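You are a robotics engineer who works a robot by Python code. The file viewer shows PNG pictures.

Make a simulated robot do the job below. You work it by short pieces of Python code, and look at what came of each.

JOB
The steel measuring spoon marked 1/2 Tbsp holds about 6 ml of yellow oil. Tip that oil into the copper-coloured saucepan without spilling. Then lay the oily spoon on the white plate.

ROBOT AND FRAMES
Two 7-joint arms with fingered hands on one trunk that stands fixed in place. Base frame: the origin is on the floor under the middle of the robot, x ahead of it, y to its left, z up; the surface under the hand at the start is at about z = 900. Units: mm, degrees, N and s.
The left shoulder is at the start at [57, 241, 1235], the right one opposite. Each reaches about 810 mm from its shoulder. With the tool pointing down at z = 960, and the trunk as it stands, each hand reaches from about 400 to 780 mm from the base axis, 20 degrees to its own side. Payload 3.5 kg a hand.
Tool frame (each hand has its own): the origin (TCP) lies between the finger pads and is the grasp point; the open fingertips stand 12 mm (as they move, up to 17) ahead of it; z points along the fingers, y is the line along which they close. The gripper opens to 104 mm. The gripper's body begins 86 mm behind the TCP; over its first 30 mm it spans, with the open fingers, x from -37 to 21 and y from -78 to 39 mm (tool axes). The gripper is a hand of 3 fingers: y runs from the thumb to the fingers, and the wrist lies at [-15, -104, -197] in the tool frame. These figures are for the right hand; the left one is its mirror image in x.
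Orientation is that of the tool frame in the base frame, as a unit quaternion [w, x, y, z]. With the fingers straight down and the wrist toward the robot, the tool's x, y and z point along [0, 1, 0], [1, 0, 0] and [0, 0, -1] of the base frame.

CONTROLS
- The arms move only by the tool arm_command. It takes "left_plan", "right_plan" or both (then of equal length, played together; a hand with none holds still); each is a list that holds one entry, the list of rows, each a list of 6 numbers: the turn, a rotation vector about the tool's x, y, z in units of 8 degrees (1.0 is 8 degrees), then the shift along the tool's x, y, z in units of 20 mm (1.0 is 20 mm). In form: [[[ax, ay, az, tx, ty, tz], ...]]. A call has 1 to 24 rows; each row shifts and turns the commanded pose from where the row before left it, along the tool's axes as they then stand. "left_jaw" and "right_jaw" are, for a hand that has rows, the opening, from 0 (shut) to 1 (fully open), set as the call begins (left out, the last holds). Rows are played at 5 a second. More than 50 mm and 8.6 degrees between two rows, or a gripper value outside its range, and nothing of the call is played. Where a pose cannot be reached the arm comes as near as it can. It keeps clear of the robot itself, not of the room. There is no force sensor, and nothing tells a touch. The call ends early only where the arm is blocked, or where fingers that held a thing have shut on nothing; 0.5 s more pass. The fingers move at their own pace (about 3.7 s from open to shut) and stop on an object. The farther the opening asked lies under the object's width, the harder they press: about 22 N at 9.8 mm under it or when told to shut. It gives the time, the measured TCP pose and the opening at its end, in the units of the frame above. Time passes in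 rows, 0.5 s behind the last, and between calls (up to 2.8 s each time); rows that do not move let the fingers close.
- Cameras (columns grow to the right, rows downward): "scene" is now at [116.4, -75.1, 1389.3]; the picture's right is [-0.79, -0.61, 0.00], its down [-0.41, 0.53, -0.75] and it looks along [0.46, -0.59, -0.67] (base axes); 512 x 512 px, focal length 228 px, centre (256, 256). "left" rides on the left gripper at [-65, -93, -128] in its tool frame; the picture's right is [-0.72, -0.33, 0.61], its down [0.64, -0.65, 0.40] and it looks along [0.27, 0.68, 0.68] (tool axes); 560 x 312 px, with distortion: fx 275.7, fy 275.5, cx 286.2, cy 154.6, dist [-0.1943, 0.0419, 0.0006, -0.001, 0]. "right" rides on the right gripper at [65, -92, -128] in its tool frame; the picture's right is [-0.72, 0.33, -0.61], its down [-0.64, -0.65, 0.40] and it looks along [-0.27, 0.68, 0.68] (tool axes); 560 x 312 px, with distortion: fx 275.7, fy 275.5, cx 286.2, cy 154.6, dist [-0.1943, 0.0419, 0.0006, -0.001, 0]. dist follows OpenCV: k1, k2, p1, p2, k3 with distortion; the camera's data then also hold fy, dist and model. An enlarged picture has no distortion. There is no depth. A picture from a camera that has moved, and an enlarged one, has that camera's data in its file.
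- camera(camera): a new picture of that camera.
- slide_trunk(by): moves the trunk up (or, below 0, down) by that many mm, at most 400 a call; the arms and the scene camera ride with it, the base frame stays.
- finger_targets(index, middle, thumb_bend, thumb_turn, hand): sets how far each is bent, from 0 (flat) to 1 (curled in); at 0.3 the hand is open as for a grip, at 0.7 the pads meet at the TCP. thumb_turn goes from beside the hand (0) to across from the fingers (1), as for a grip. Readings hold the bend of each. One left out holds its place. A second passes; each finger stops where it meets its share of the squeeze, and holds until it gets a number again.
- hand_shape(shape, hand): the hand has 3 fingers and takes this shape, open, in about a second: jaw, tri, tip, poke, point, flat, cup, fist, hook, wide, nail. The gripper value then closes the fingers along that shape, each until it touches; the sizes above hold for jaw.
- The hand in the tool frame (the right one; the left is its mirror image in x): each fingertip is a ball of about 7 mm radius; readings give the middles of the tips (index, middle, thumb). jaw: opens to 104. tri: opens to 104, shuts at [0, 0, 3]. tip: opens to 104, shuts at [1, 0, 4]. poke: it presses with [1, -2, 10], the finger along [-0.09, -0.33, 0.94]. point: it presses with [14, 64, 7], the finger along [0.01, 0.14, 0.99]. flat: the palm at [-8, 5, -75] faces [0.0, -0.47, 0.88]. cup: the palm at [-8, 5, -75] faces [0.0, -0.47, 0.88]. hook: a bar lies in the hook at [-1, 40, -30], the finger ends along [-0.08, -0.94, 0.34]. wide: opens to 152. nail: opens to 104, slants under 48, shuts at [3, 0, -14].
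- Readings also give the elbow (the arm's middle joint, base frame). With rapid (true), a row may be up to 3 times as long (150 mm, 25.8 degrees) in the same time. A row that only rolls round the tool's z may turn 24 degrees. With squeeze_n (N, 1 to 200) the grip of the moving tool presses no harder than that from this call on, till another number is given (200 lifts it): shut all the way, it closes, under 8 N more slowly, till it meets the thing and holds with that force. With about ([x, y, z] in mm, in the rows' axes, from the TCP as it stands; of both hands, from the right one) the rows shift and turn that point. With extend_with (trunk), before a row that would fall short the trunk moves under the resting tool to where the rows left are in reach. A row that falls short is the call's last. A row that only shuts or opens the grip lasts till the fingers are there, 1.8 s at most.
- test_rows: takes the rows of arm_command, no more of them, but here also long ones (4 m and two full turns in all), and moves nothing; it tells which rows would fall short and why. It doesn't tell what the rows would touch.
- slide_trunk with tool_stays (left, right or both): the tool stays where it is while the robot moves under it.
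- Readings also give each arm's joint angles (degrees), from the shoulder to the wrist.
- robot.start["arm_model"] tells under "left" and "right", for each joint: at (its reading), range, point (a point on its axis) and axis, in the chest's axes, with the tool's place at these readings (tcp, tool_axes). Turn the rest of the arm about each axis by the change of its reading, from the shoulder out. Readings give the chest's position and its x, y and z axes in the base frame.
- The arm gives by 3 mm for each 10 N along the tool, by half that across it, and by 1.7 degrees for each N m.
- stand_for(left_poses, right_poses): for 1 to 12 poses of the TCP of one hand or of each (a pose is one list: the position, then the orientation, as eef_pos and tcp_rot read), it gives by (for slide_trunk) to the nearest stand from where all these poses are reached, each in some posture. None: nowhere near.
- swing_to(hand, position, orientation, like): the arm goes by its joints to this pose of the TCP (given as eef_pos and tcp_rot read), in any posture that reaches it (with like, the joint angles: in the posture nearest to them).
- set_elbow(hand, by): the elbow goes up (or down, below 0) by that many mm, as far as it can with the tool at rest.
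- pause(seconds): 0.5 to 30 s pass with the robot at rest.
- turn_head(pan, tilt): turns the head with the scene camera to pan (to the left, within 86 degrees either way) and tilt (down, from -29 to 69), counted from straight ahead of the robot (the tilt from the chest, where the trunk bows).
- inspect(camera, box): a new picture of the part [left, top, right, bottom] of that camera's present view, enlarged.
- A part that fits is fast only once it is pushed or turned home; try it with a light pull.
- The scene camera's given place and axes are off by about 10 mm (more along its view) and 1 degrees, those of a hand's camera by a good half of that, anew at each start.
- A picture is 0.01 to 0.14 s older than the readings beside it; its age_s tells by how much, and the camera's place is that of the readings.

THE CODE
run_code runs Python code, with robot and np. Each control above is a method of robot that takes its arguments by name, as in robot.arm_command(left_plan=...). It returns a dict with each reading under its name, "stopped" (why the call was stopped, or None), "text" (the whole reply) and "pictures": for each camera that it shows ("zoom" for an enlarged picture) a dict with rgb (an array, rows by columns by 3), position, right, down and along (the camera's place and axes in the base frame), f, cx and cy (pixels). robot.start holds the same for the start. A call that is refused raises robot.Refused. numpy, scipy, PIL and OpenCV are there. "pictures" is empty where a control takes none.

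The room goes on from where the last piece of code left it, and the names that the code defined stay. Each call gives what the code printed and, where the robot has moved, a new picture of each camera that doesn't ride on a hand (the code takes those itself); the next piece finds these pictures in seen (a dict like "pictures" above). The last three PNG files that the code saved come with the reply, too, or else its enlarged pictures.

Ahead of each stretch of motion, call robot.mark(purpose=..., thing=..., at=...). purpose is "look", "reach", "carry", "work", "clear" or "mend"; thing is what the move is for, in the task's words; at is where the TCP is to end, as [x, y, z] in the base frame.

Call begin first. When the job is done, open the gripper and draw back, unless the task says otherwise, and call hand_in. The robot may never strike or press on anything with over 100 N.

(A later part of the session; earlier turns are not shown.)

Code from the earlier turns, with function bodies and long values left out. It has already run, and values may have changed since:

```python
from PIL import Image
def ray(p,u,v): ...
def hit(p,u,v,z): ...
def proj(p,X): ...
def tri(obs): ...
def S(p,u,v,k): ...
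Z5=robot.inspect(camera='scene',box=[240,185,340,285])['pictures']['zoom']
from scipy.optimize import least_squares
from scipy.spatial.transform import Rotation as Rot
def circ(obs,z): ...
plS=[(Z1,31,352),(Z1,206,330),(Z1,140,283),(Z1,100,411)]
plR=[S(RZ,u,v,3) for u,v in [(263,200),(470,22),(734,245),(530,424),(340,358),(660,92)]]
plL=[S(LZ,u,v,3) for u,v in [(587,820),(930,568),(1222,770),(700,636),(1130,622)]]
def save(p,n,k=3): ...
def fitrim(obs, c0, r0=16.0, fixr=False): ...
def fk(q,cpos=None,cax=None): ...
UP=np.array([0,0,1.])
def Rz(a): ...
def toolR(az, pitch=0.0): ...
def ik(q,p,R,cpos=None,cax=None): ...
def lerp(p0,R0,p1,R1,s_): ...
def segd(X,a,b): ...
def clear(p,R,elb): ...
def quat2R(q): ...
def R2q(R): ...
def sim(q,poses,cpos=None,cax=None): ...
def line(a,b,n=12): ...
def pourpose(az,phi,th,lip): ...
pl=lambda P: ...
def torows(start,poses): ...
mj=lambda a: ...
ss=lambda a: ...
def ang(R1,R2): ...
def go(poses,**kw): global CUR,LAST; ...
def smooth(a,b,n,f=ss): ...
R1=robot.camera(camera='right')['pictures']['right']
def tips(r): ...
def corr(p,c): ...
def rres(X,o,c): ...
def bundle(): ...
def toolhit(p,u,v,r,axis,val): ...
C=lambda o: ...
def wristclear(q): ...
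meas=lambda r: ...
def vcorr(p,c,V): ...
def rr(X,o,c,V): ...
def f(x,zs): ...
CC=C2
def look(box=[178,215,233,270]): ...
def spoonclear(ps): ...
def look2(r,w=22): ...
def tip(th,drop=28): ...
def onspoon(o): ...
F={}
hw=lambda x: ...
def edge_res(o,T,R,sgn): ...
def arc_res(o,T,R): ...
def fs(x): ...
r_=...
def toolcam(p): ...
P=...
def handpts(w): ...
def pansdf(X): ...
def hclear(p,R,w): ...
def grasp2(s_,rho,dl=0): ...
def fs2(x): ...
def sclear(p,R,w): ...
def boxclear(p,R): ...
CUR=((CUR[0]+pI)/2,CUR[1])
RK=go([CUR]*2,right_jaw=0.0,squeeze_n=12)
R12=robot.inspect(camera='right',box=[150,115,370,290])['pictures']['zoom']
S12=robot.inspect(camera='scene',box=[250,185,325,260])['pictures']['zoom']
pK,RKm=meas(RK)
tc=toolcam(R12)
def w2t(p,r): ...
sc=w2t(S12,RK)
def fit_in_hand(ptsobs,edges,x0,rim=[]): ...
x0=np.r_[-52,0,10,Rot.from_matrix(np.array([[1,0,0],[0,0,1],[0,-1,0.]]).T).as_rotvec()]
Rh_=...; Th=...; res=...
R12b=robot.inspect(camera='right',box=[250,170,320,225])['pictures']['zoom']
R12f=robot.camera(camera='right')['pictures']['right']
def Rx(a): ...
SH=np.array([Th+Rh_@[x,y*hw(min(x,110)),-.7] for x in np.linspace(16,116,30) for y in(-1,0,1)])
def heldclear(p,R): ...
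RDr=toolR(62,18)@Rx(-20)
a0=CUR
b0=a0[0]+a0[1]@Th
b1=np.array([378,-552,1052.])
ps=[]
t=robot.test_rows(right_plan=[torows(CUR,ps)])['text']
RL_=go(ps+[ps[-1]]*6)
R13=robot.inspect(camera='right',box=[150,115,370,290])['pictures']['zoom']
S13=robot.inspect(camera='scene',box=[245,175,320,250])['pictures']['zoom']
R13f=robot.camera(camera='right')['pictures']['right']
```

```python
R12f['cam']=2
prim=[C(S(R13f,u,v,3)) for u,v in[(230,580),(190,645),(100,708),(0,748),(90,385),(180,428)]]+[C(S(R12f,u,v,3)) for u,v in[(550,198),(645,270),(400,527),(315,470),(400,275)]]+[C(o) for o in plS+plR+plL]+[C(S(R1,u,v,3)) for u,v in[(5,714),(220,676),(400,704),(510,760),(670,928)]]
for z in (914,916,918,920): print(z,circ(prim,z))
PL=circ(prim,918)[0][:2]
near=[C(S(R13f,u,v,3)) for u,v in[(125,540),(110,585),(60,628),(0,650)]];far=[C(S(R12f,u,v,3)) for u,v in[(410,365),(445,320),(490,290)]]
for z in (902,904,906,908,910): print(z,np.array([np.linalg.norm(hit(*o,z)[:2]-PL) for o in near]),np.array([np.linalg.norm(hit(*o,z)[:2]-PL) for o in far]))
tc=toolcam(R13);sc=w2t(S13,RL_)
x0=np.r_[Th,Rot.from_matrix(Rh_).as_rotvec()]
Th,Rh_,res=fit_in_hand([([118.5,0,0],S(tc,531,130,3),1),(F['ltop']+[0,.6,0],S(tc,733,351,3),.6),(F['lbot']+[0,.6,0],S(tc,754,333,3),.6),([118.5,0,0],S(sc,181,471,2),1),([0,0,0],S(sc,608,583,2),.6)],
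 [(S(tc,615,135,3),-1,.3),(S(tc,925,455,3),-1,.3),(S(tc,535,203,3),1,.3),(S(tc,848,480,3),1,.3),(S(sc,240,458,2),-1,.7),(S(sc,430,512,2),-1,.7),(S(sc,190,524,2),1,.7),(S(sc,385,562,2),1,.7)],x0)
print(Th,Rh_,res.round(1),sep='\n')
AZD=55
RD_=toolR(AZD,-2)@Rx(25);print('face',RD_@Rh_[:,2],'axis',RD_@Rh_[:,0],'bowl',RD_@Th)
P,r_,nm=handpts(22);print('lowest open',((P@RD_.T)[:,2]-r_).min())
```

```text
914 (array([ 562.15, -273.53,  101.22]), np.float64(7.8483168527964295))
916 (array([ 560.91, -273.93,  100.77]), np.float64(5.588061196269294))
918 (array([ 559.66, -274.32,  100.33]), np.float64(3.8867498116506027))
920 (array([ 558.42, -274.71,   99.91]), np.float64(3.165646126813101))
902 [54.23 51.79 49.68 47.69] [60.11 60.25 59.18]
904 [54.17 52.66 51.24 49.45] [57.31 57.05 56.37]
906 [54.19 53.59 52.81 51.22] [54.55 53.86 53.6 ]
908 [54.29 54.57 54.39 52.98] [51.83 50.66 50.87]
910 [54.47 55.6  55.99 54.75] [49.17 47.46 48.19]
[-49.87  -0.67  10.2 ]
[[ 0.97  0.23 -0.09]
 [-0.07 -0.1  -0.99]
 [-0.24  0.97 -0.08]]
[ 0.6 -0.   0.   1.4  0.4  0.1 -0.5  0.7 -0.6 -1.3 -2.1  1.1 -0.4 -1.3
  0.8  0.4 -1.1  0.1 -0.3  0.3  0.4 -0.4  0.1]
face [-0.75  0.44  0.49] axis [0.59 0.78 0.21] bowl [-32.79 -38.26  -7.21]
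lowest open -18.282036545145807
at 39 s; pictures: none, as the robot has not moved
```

```python
RD_=toolR(AZD,-4)@Rx(25);Rf=toolR(AZD)
PL=np.array([558.8,-274.6])
bF=np.r_[PL,906.3+16+1.5]-Rf[:,0]*45-Rf[:,1]*8
PF=(bF-RD_@Th,RD_);print(PF[0])
SH=np.array([Th+Rh_@[x,y*hw(min(x,110)),-.7] for x in np.linspace(16,116,30) for y in(-1,0,1)])
a0=CUR
cp_=[a0[0],np.array([440,-500,1160.]),np.array([580,-300,1120.]),PF[0]]
tt_=np.linspace(0,1,400)[:,None];B=(1-tt_)**3*cp_[0]+3*(1-tt_)**2*tt_*cp_[1]+3*(1-tt_)*tt_**2*cp_[2]+tt_**3*cp_[3]
Ls=np.r_[0,np.cumsum(np.linalg.norm(np.diff(B,axis=0),axis=1))];ps=[]
for a in np.linspace(0,1,25)[1:]:
    l=mj(a)*Ls[-1];ps.append((np.array([np.interp(l,Ls,B[:,k]) for k in range(3)]),lerp(*a0,*PF,ss(min(1,a*2)))[1]))
rows=np.array(torows(CUR,ps));print(Ls[-1],np.linalg.norm(rows[:,:3],axis=1).max()*8,np.linalg.norm(rows[:,3:],axis=1).max()*20)
hc=min(hclear(*P,2) for P in ps if P[0][2]>1000);sc_=min(min(heldclear(*P)) for P in ps if P[0][2]>1000)
sm=sim(RL_['right_joint angles'],ps);t=robot.test_rows(right_plan=[rows.tolist()])['text'];print(hc,sc_,sm,t)
assert 'every row' in t and hc[0]>15 and sc_>15 and sm[2][0]>15
robot.mark(purpose='carry',thing='oily spoon to the white plate',at=[float(v) for v in PF[0]])
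RM=go(ps)
R14=robot.inspect(camera='right',box=[150,115,370,290])['pictures']['zoom'];R14['cam']=2;save(R14,'a')
S14=robot.inspect(camera='scene',box=[138,235,218,315])['pictures']['zoom'];S14['cam']=0;save(S14,'b',2)
L14=robot.inspect(camera='left',box=[405,80,520,185])['pictures']['zoom'];L14['cam']=1;save(L14,'c')
```

```text
[ 559.35 -268.43  929.26]
411.62705874755085 6.408686854912535 31.982274287334683
(27.4, 't0') 28.3 (array([ 89.95,  37.15, -96.16,  72.77,  75.43, -79.36,  73.03]), array([ 312.46, -399.26, 1205.68]), (30, 'thumb', 'pan'), np.float64(0.001)) every row is in reach
right fingertips at the last pose, as now bent (base frame): [[563.0, -264.0, 925.0], [555.0, -279.0, 926.0], [552.0, -263.0, 932.0]]
stopped None
time_s 43.7
right_eef_pos [557.0, -268.5, 929.6]
right_tcp_rot [-0.175, 0.868, 0.446, -0.131]
right_width 0.0
right_bend [0.71, 0.71, 0.69, 1.0]
right_fingertips [[6.0, 3.8, 3.8], [-10.6, 5.0, 4.1], [0.4, -8.2, 1.7]]
right_joint angles [90.9, 37.3, -97.5, 73.7, 76.0, -79.0, 73.5]
right_elbow [314.9, -399.7, 1210.7]
chest position [37.4, -0.3, 1236.5]
err [-2.35 -0.07  0.34] [-0.08 -0.21 -0.23] clear (46, 'body', 'handle')
at 44 s; pictures: scene, a.png, b.png, c.png
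```

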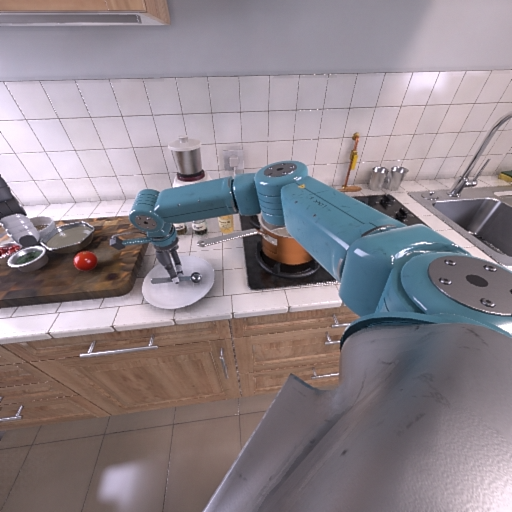

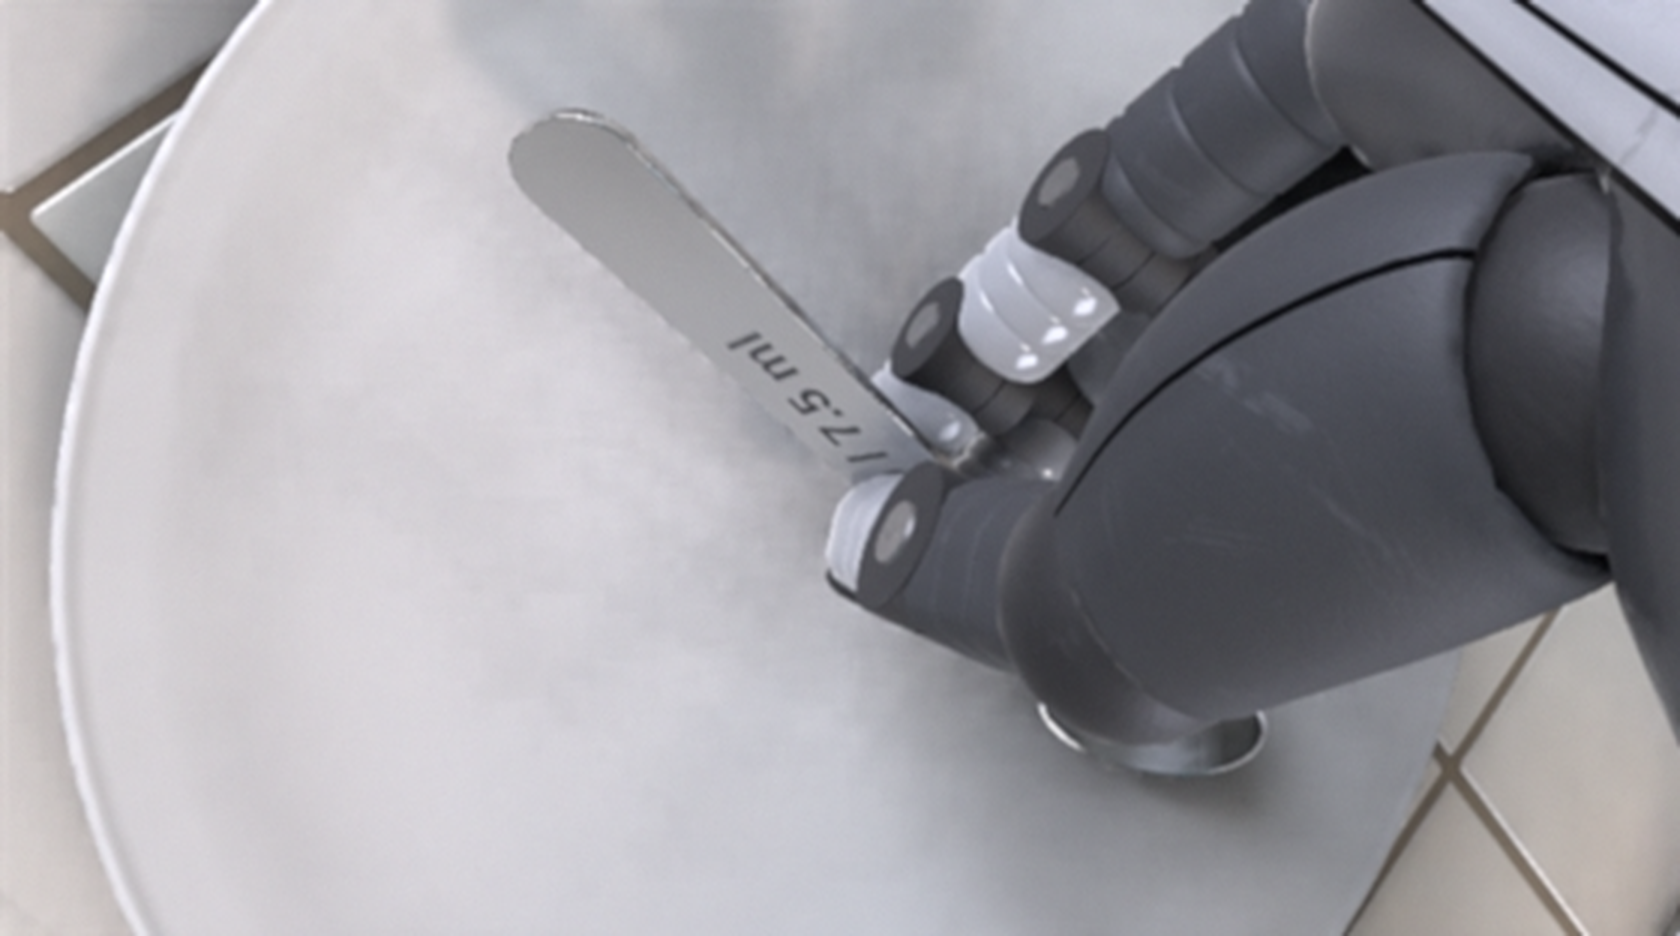

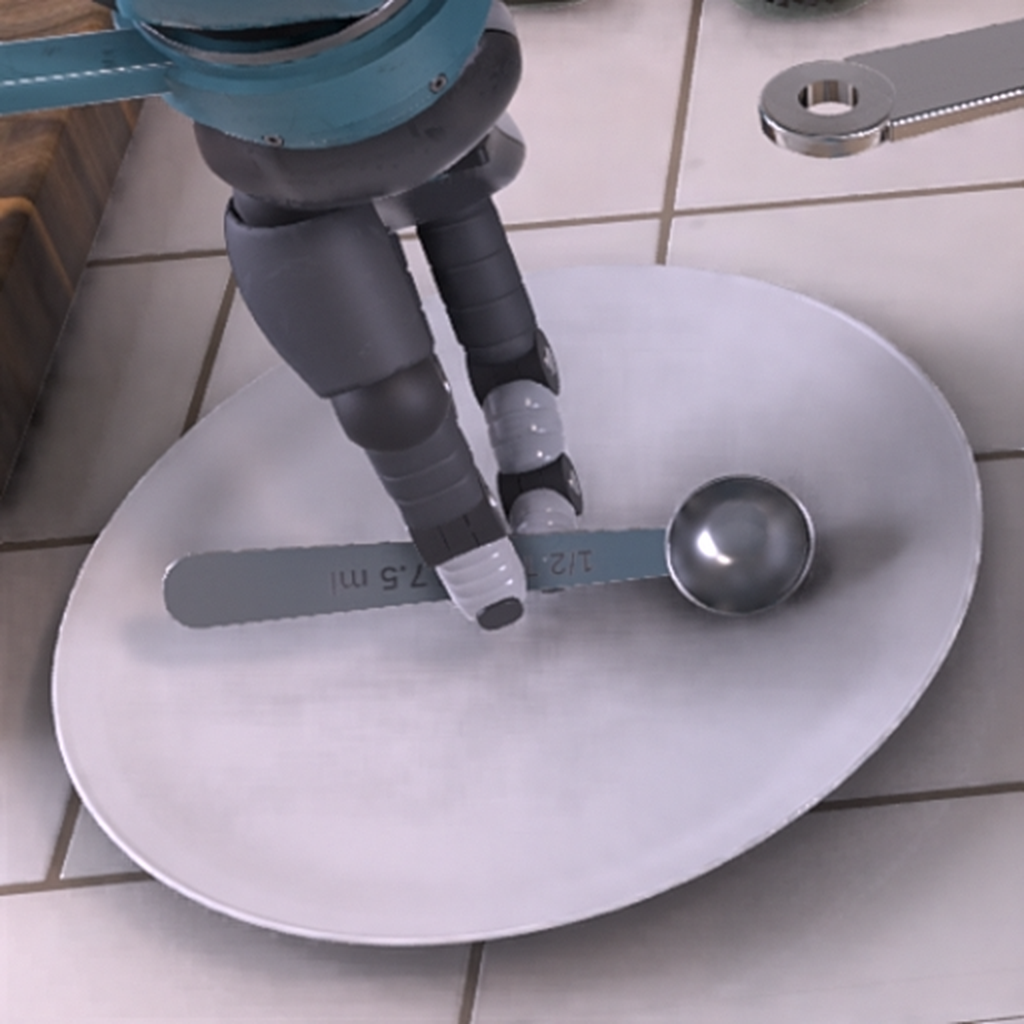

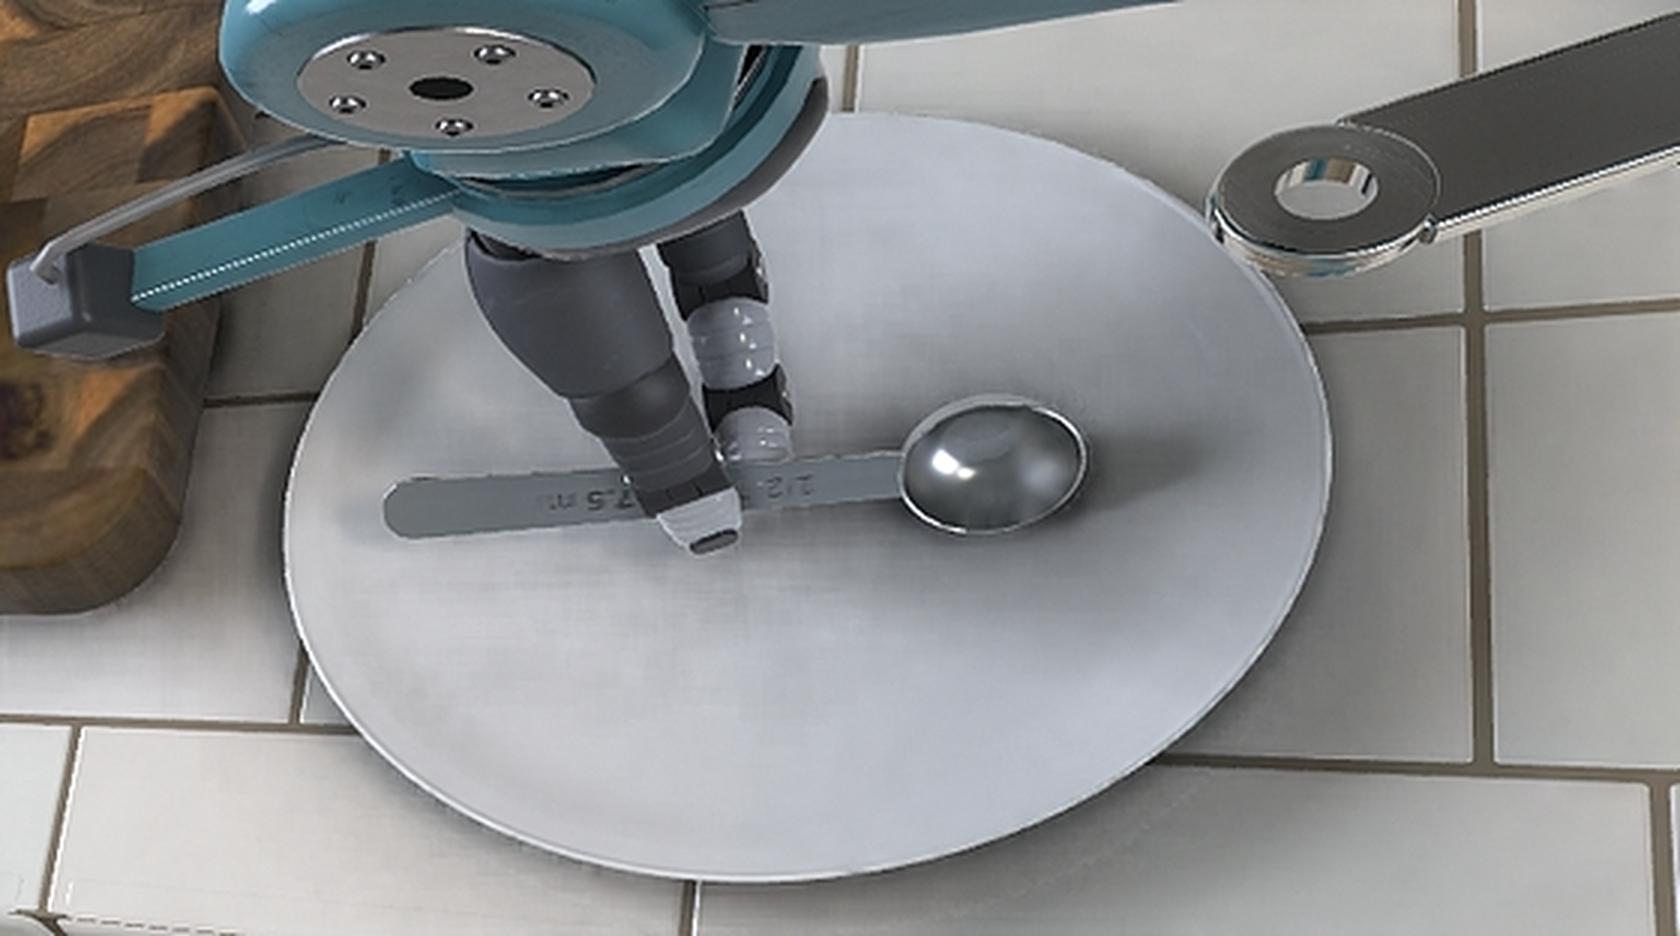

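```python
robot.mark(purpose='clear',thing='oily spoon on the white plate',at=[float(v) for v in CUR[0]])
Pq=(CUR[0]-UP*1.0,CUR[1])
RN=go([Pq]*3,right_jaw=0.24)
R15=robot.inspect(camera='right',box=[150,115,370,290])['pictures']['zoom'];R15['cam']=2;save(R15,'a')
S15=robot.inspect(camera='scene',box=[138,235,218,315])['pictures']['zoom'];S15['cam']=0;save(S15,'b',2)
```

```text
stopped None
time_s 45.5
right_eef_pos [558.3, -267.3, 927.8]
right_tcp_rot [-0.175, 0.868, 0.446, -0.131]
right_width 25.2
right_bend [0.61, 0.61, 0.6, 1.0]
right_fingertips [[6.0, 19.0, 3.7], [-11.2, 19.1, 3.5], [-0.3, -19.8, 2.7]]
right_joint angles [90.8, 37.3, -97.5, 73.6, 76.0, -78.9, 73.6]
right_elbow [314.9, -399.7, 1210.7]
chest position [37.4, -0.3, 1236.5]
err [-1.05  1.13 -0.46] [-0.08 -0.21 -0.23] clear (48, 'body', 'handle')
at 46 s; pictures: scene, a.png, b.png
```

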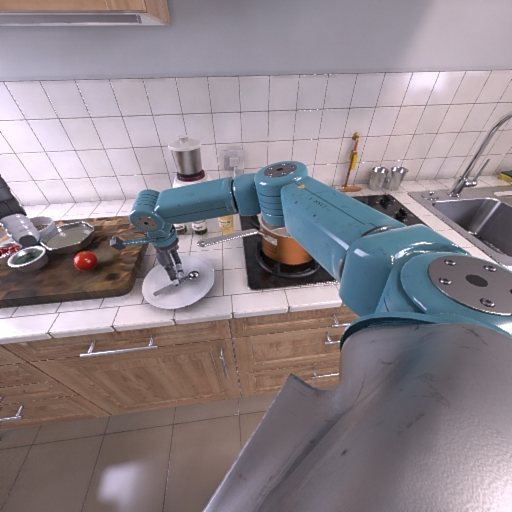

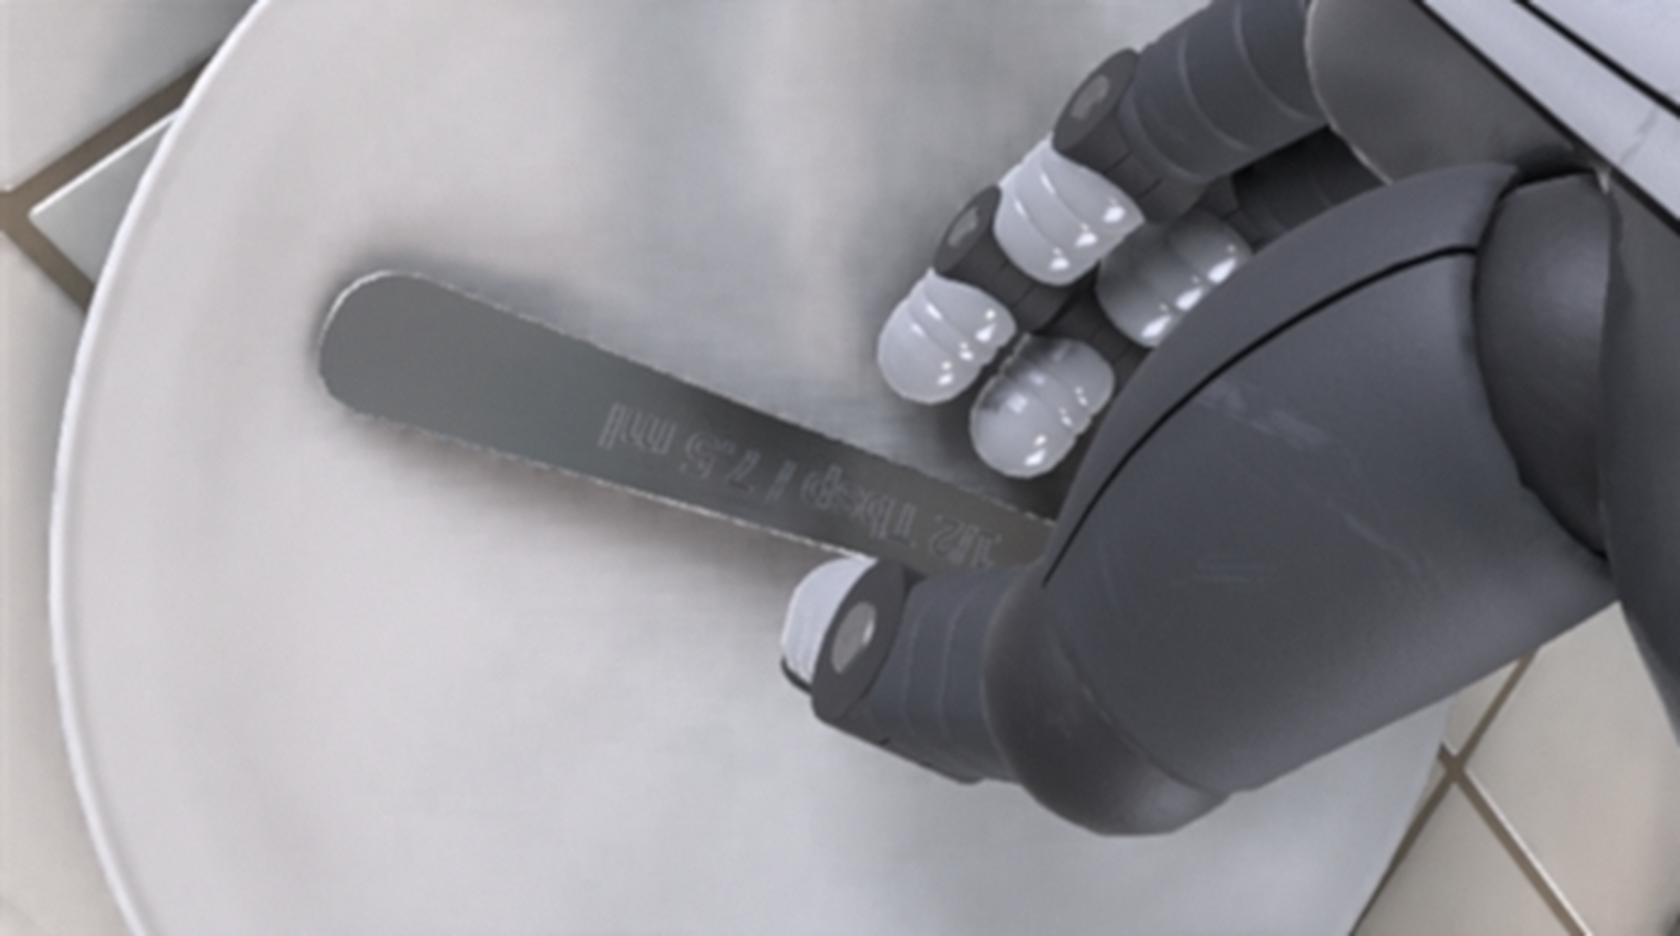

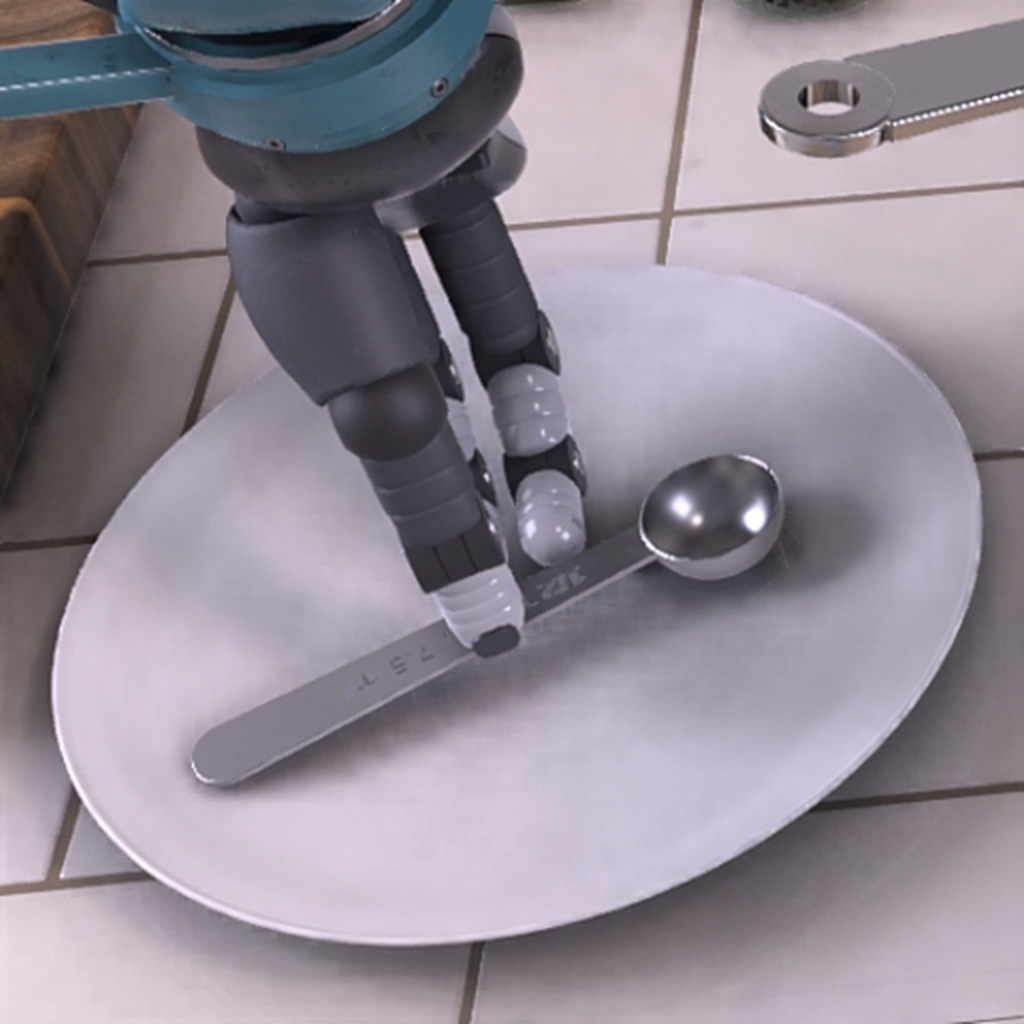

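```python
OUT=(CUR[0]+np.array([8,-6,205.]),CUR[1]);ps=smooth(CUR,OUT,12)
print(min(hclear(*P,104) for P in ps if P[0][2]>1000),sim(RN['right_joint angles'],ps))
robot.mark(purpose='clear',thing='oily spoon on the white plate',at=[float(v) for v in OUT[0]])
RO=go(ps,right_jaw=1.0)
Sa=robot.inspect(camera='scene',box=[130,170,340,320])['pictures']['zoom'];save(Sa,'a',2)
Sb=robot.inspect(camera='scene',box=[240,185,340,285])['pictures']['zoom']
Image.fromarray(np.hstack([Z5['rgb'],Sb['rgb']])).resize((1800,900),Image.LANCZOS).save('b.png')
for p in (Z5,Sb):
    fl=p['rgb'][232:255,210:290].reshape(-1,3).mean(0);wl=p['rgb'][130:160,230:300].reshape(-1,3).mean(0);print(fl,wl,(fl/wl)/(fl/wl)[1])
La=robot.inspect(camera='left',box=[400,0,560,190])['pictures']['zoom'];save(La,'c')
```

```text
(28.5, 'i0') (array([110.21,  34.86, -91.33,  66.39,  85.29, -99.64,  64.47]), array([ 312.48, -388.7 , 1299.99]), (48, 'body', 'handle'), np.float64(0.001))
stopped None
time_s 48.2
right_eef_pos [567.3, -274.1, 1135.0]
right_tcp_rot [-0.175, 0.868, 0.446, -0.131]
right_width 98.2
right_bend [0.31, 0.3, 0.33, 0.98]
right_fingertips [[5.5, 57.1, 4.2], [-11.7, 58.2, 3.2], [0.2, -58.9, 1.6]]
right_joint angles [109.3, 34.7, -90.2, 66.3, 84.4, -100.0, 64.2]
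right_elbow [313.3, -388.2, 1300.6]
chest position [36.7, -0.2, 1240.2]
err [-0.05  0.33  1.74] [-0.08 -0.21 -0.23] clear (93, 'thumb', 'handle')
[107.77  97.11  96.  ] [81.53 73.27 76.06] [1.   1.   0.95]
[114.03 102.42 100.65] [83.31 78.   82.57] [1.04 1.   0.93]
at 48 s; pictures: scene, a.png, b.png, c.png
```

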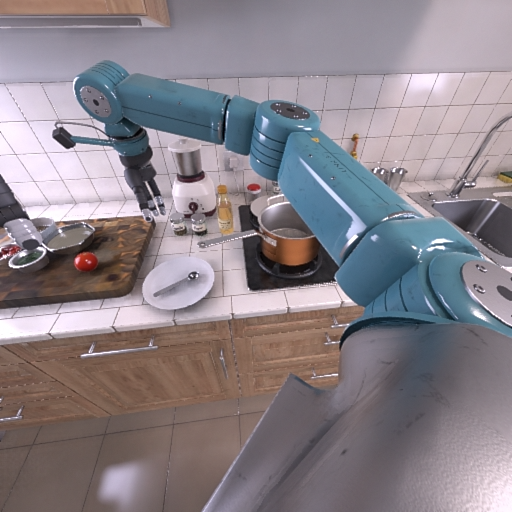

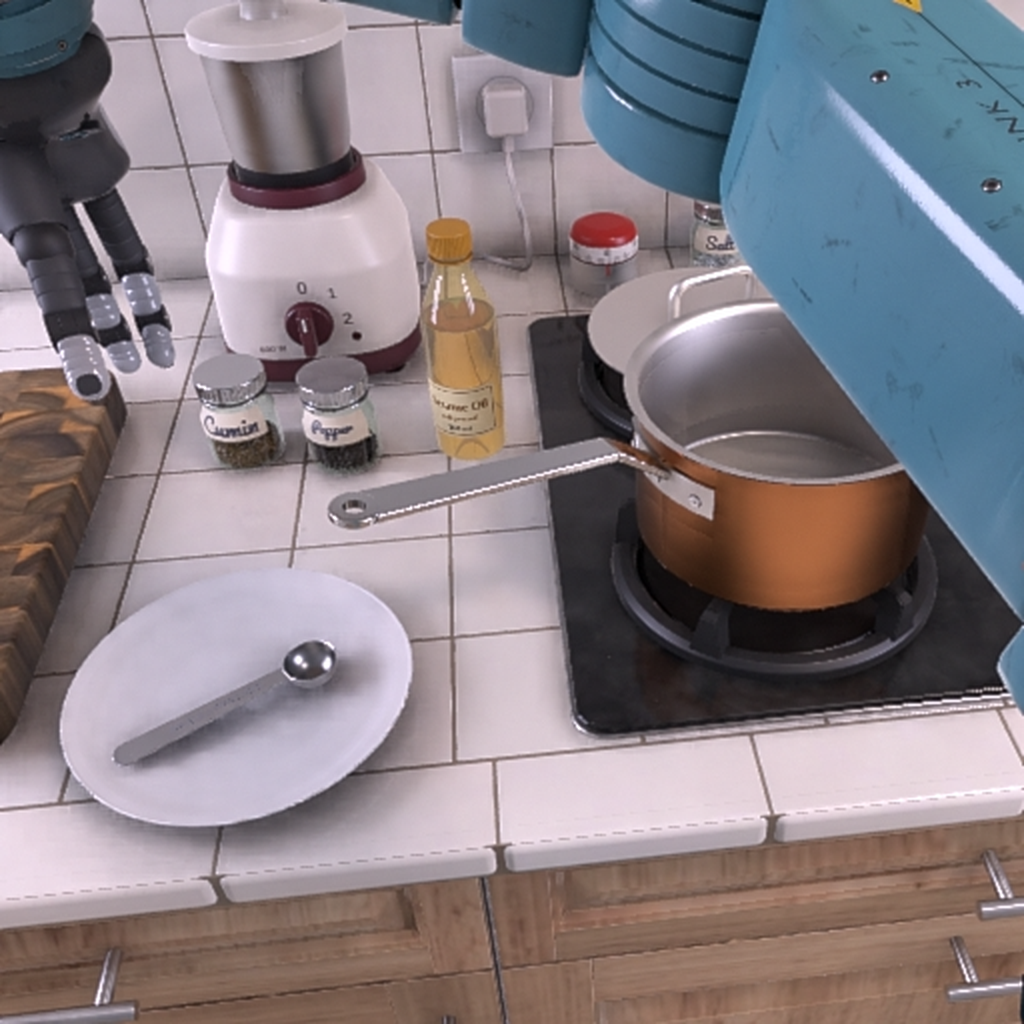

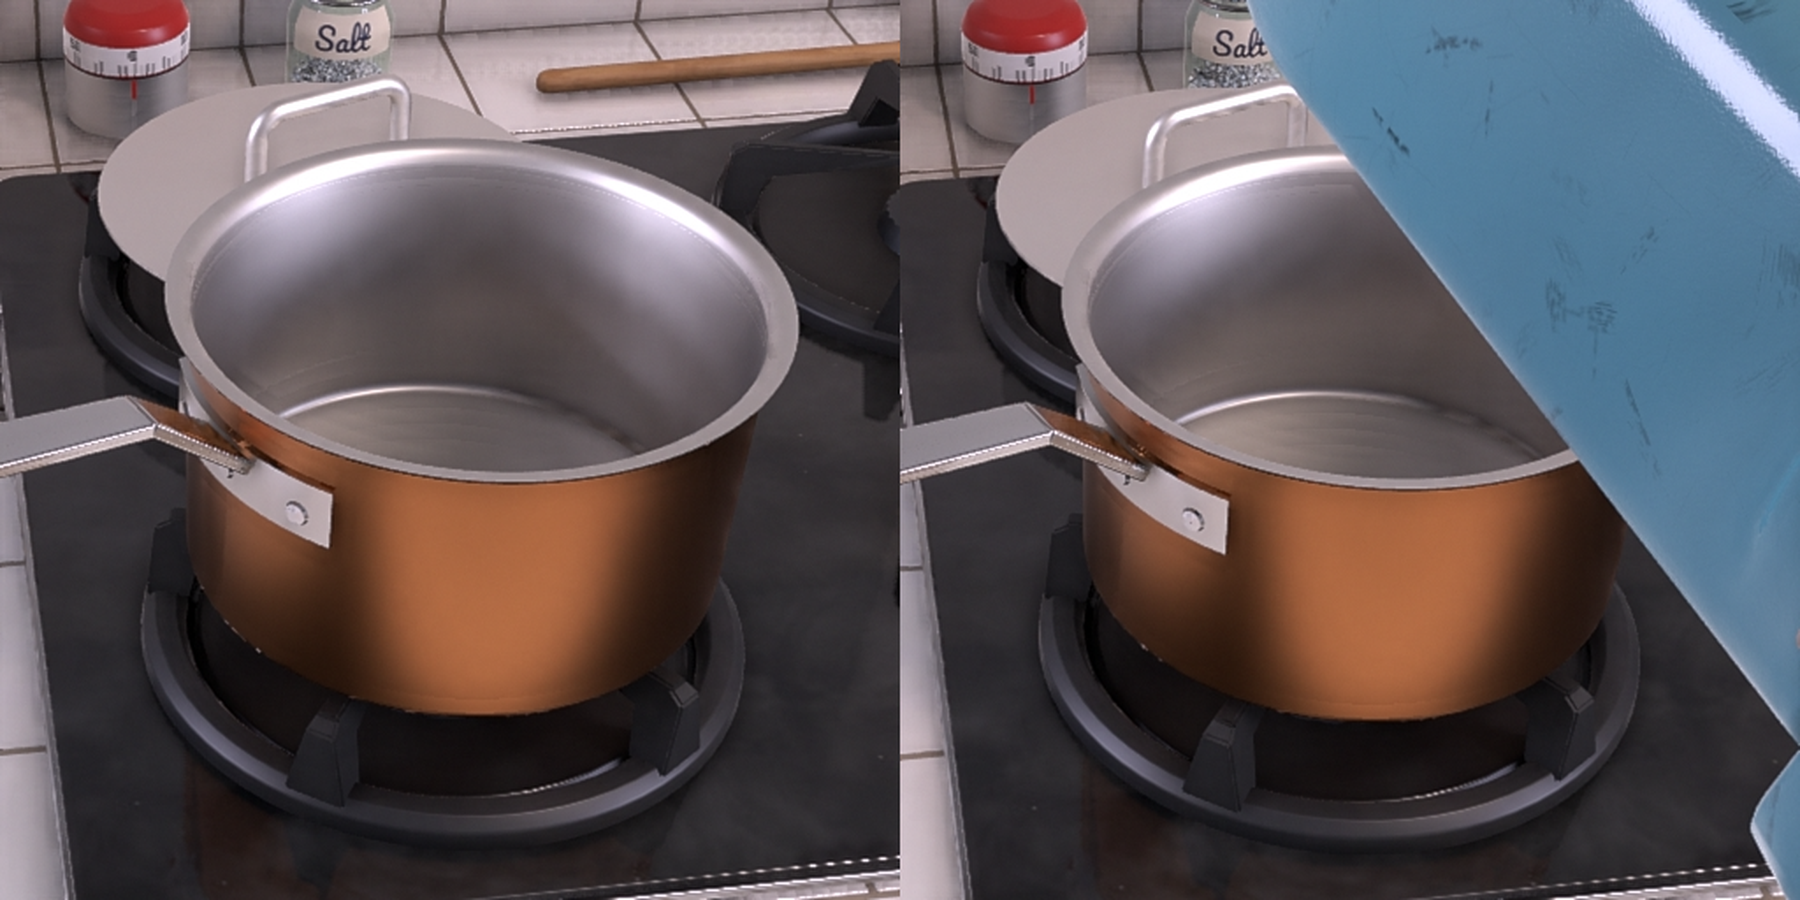

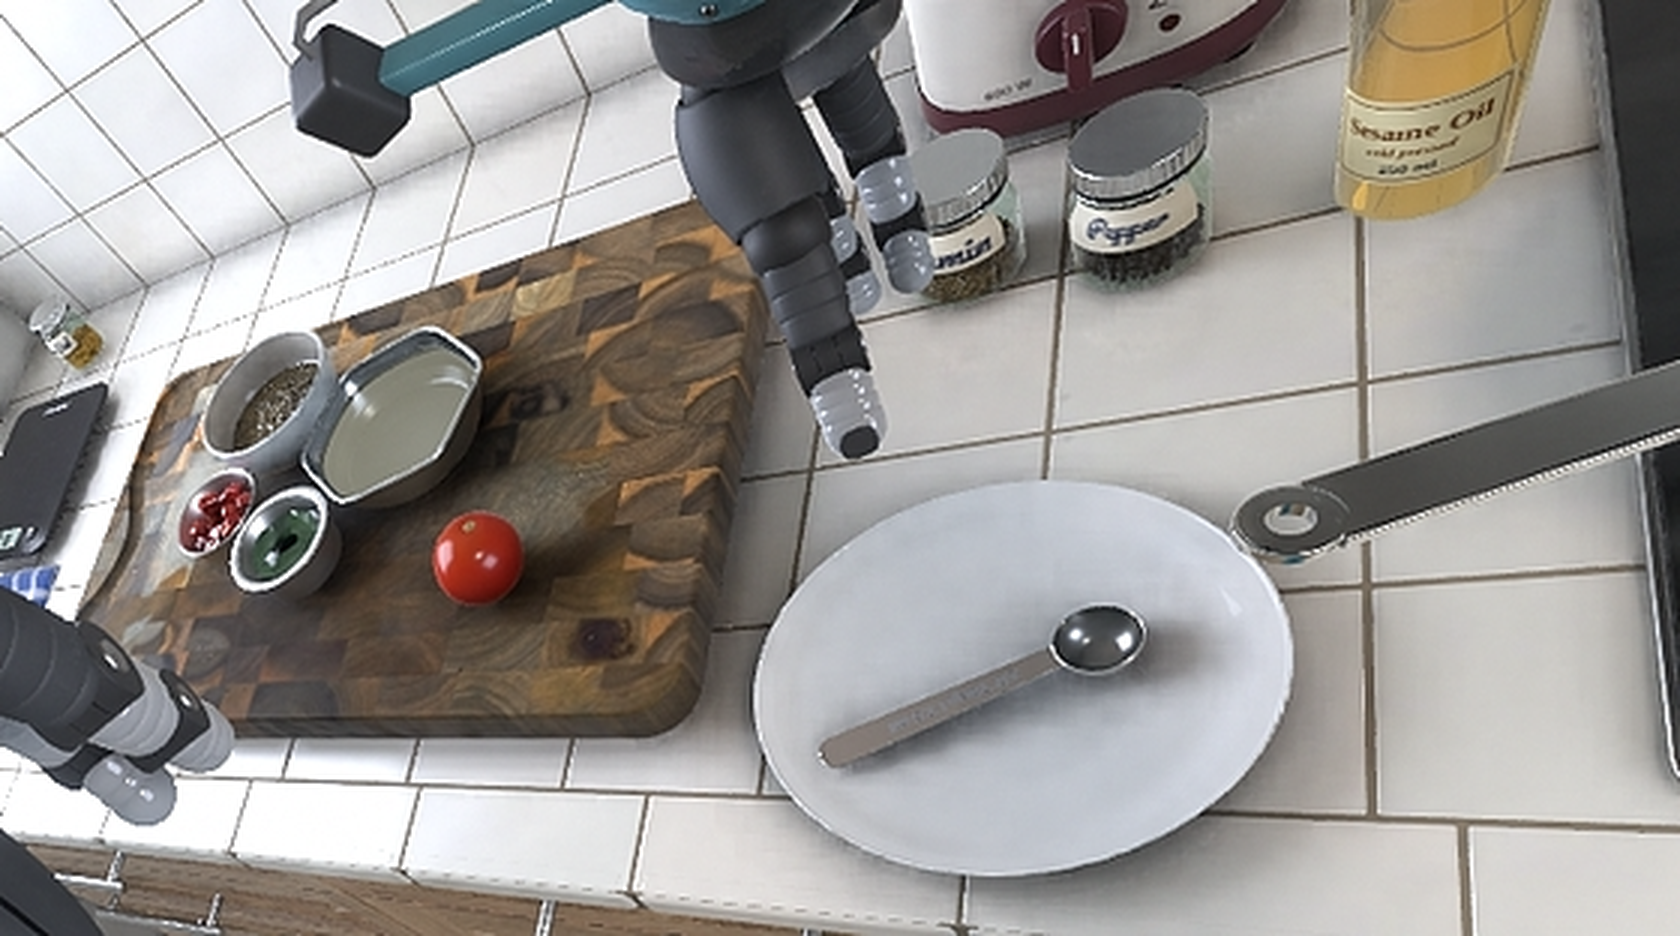

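Request:
hand_in()

```text
Handed in.
```

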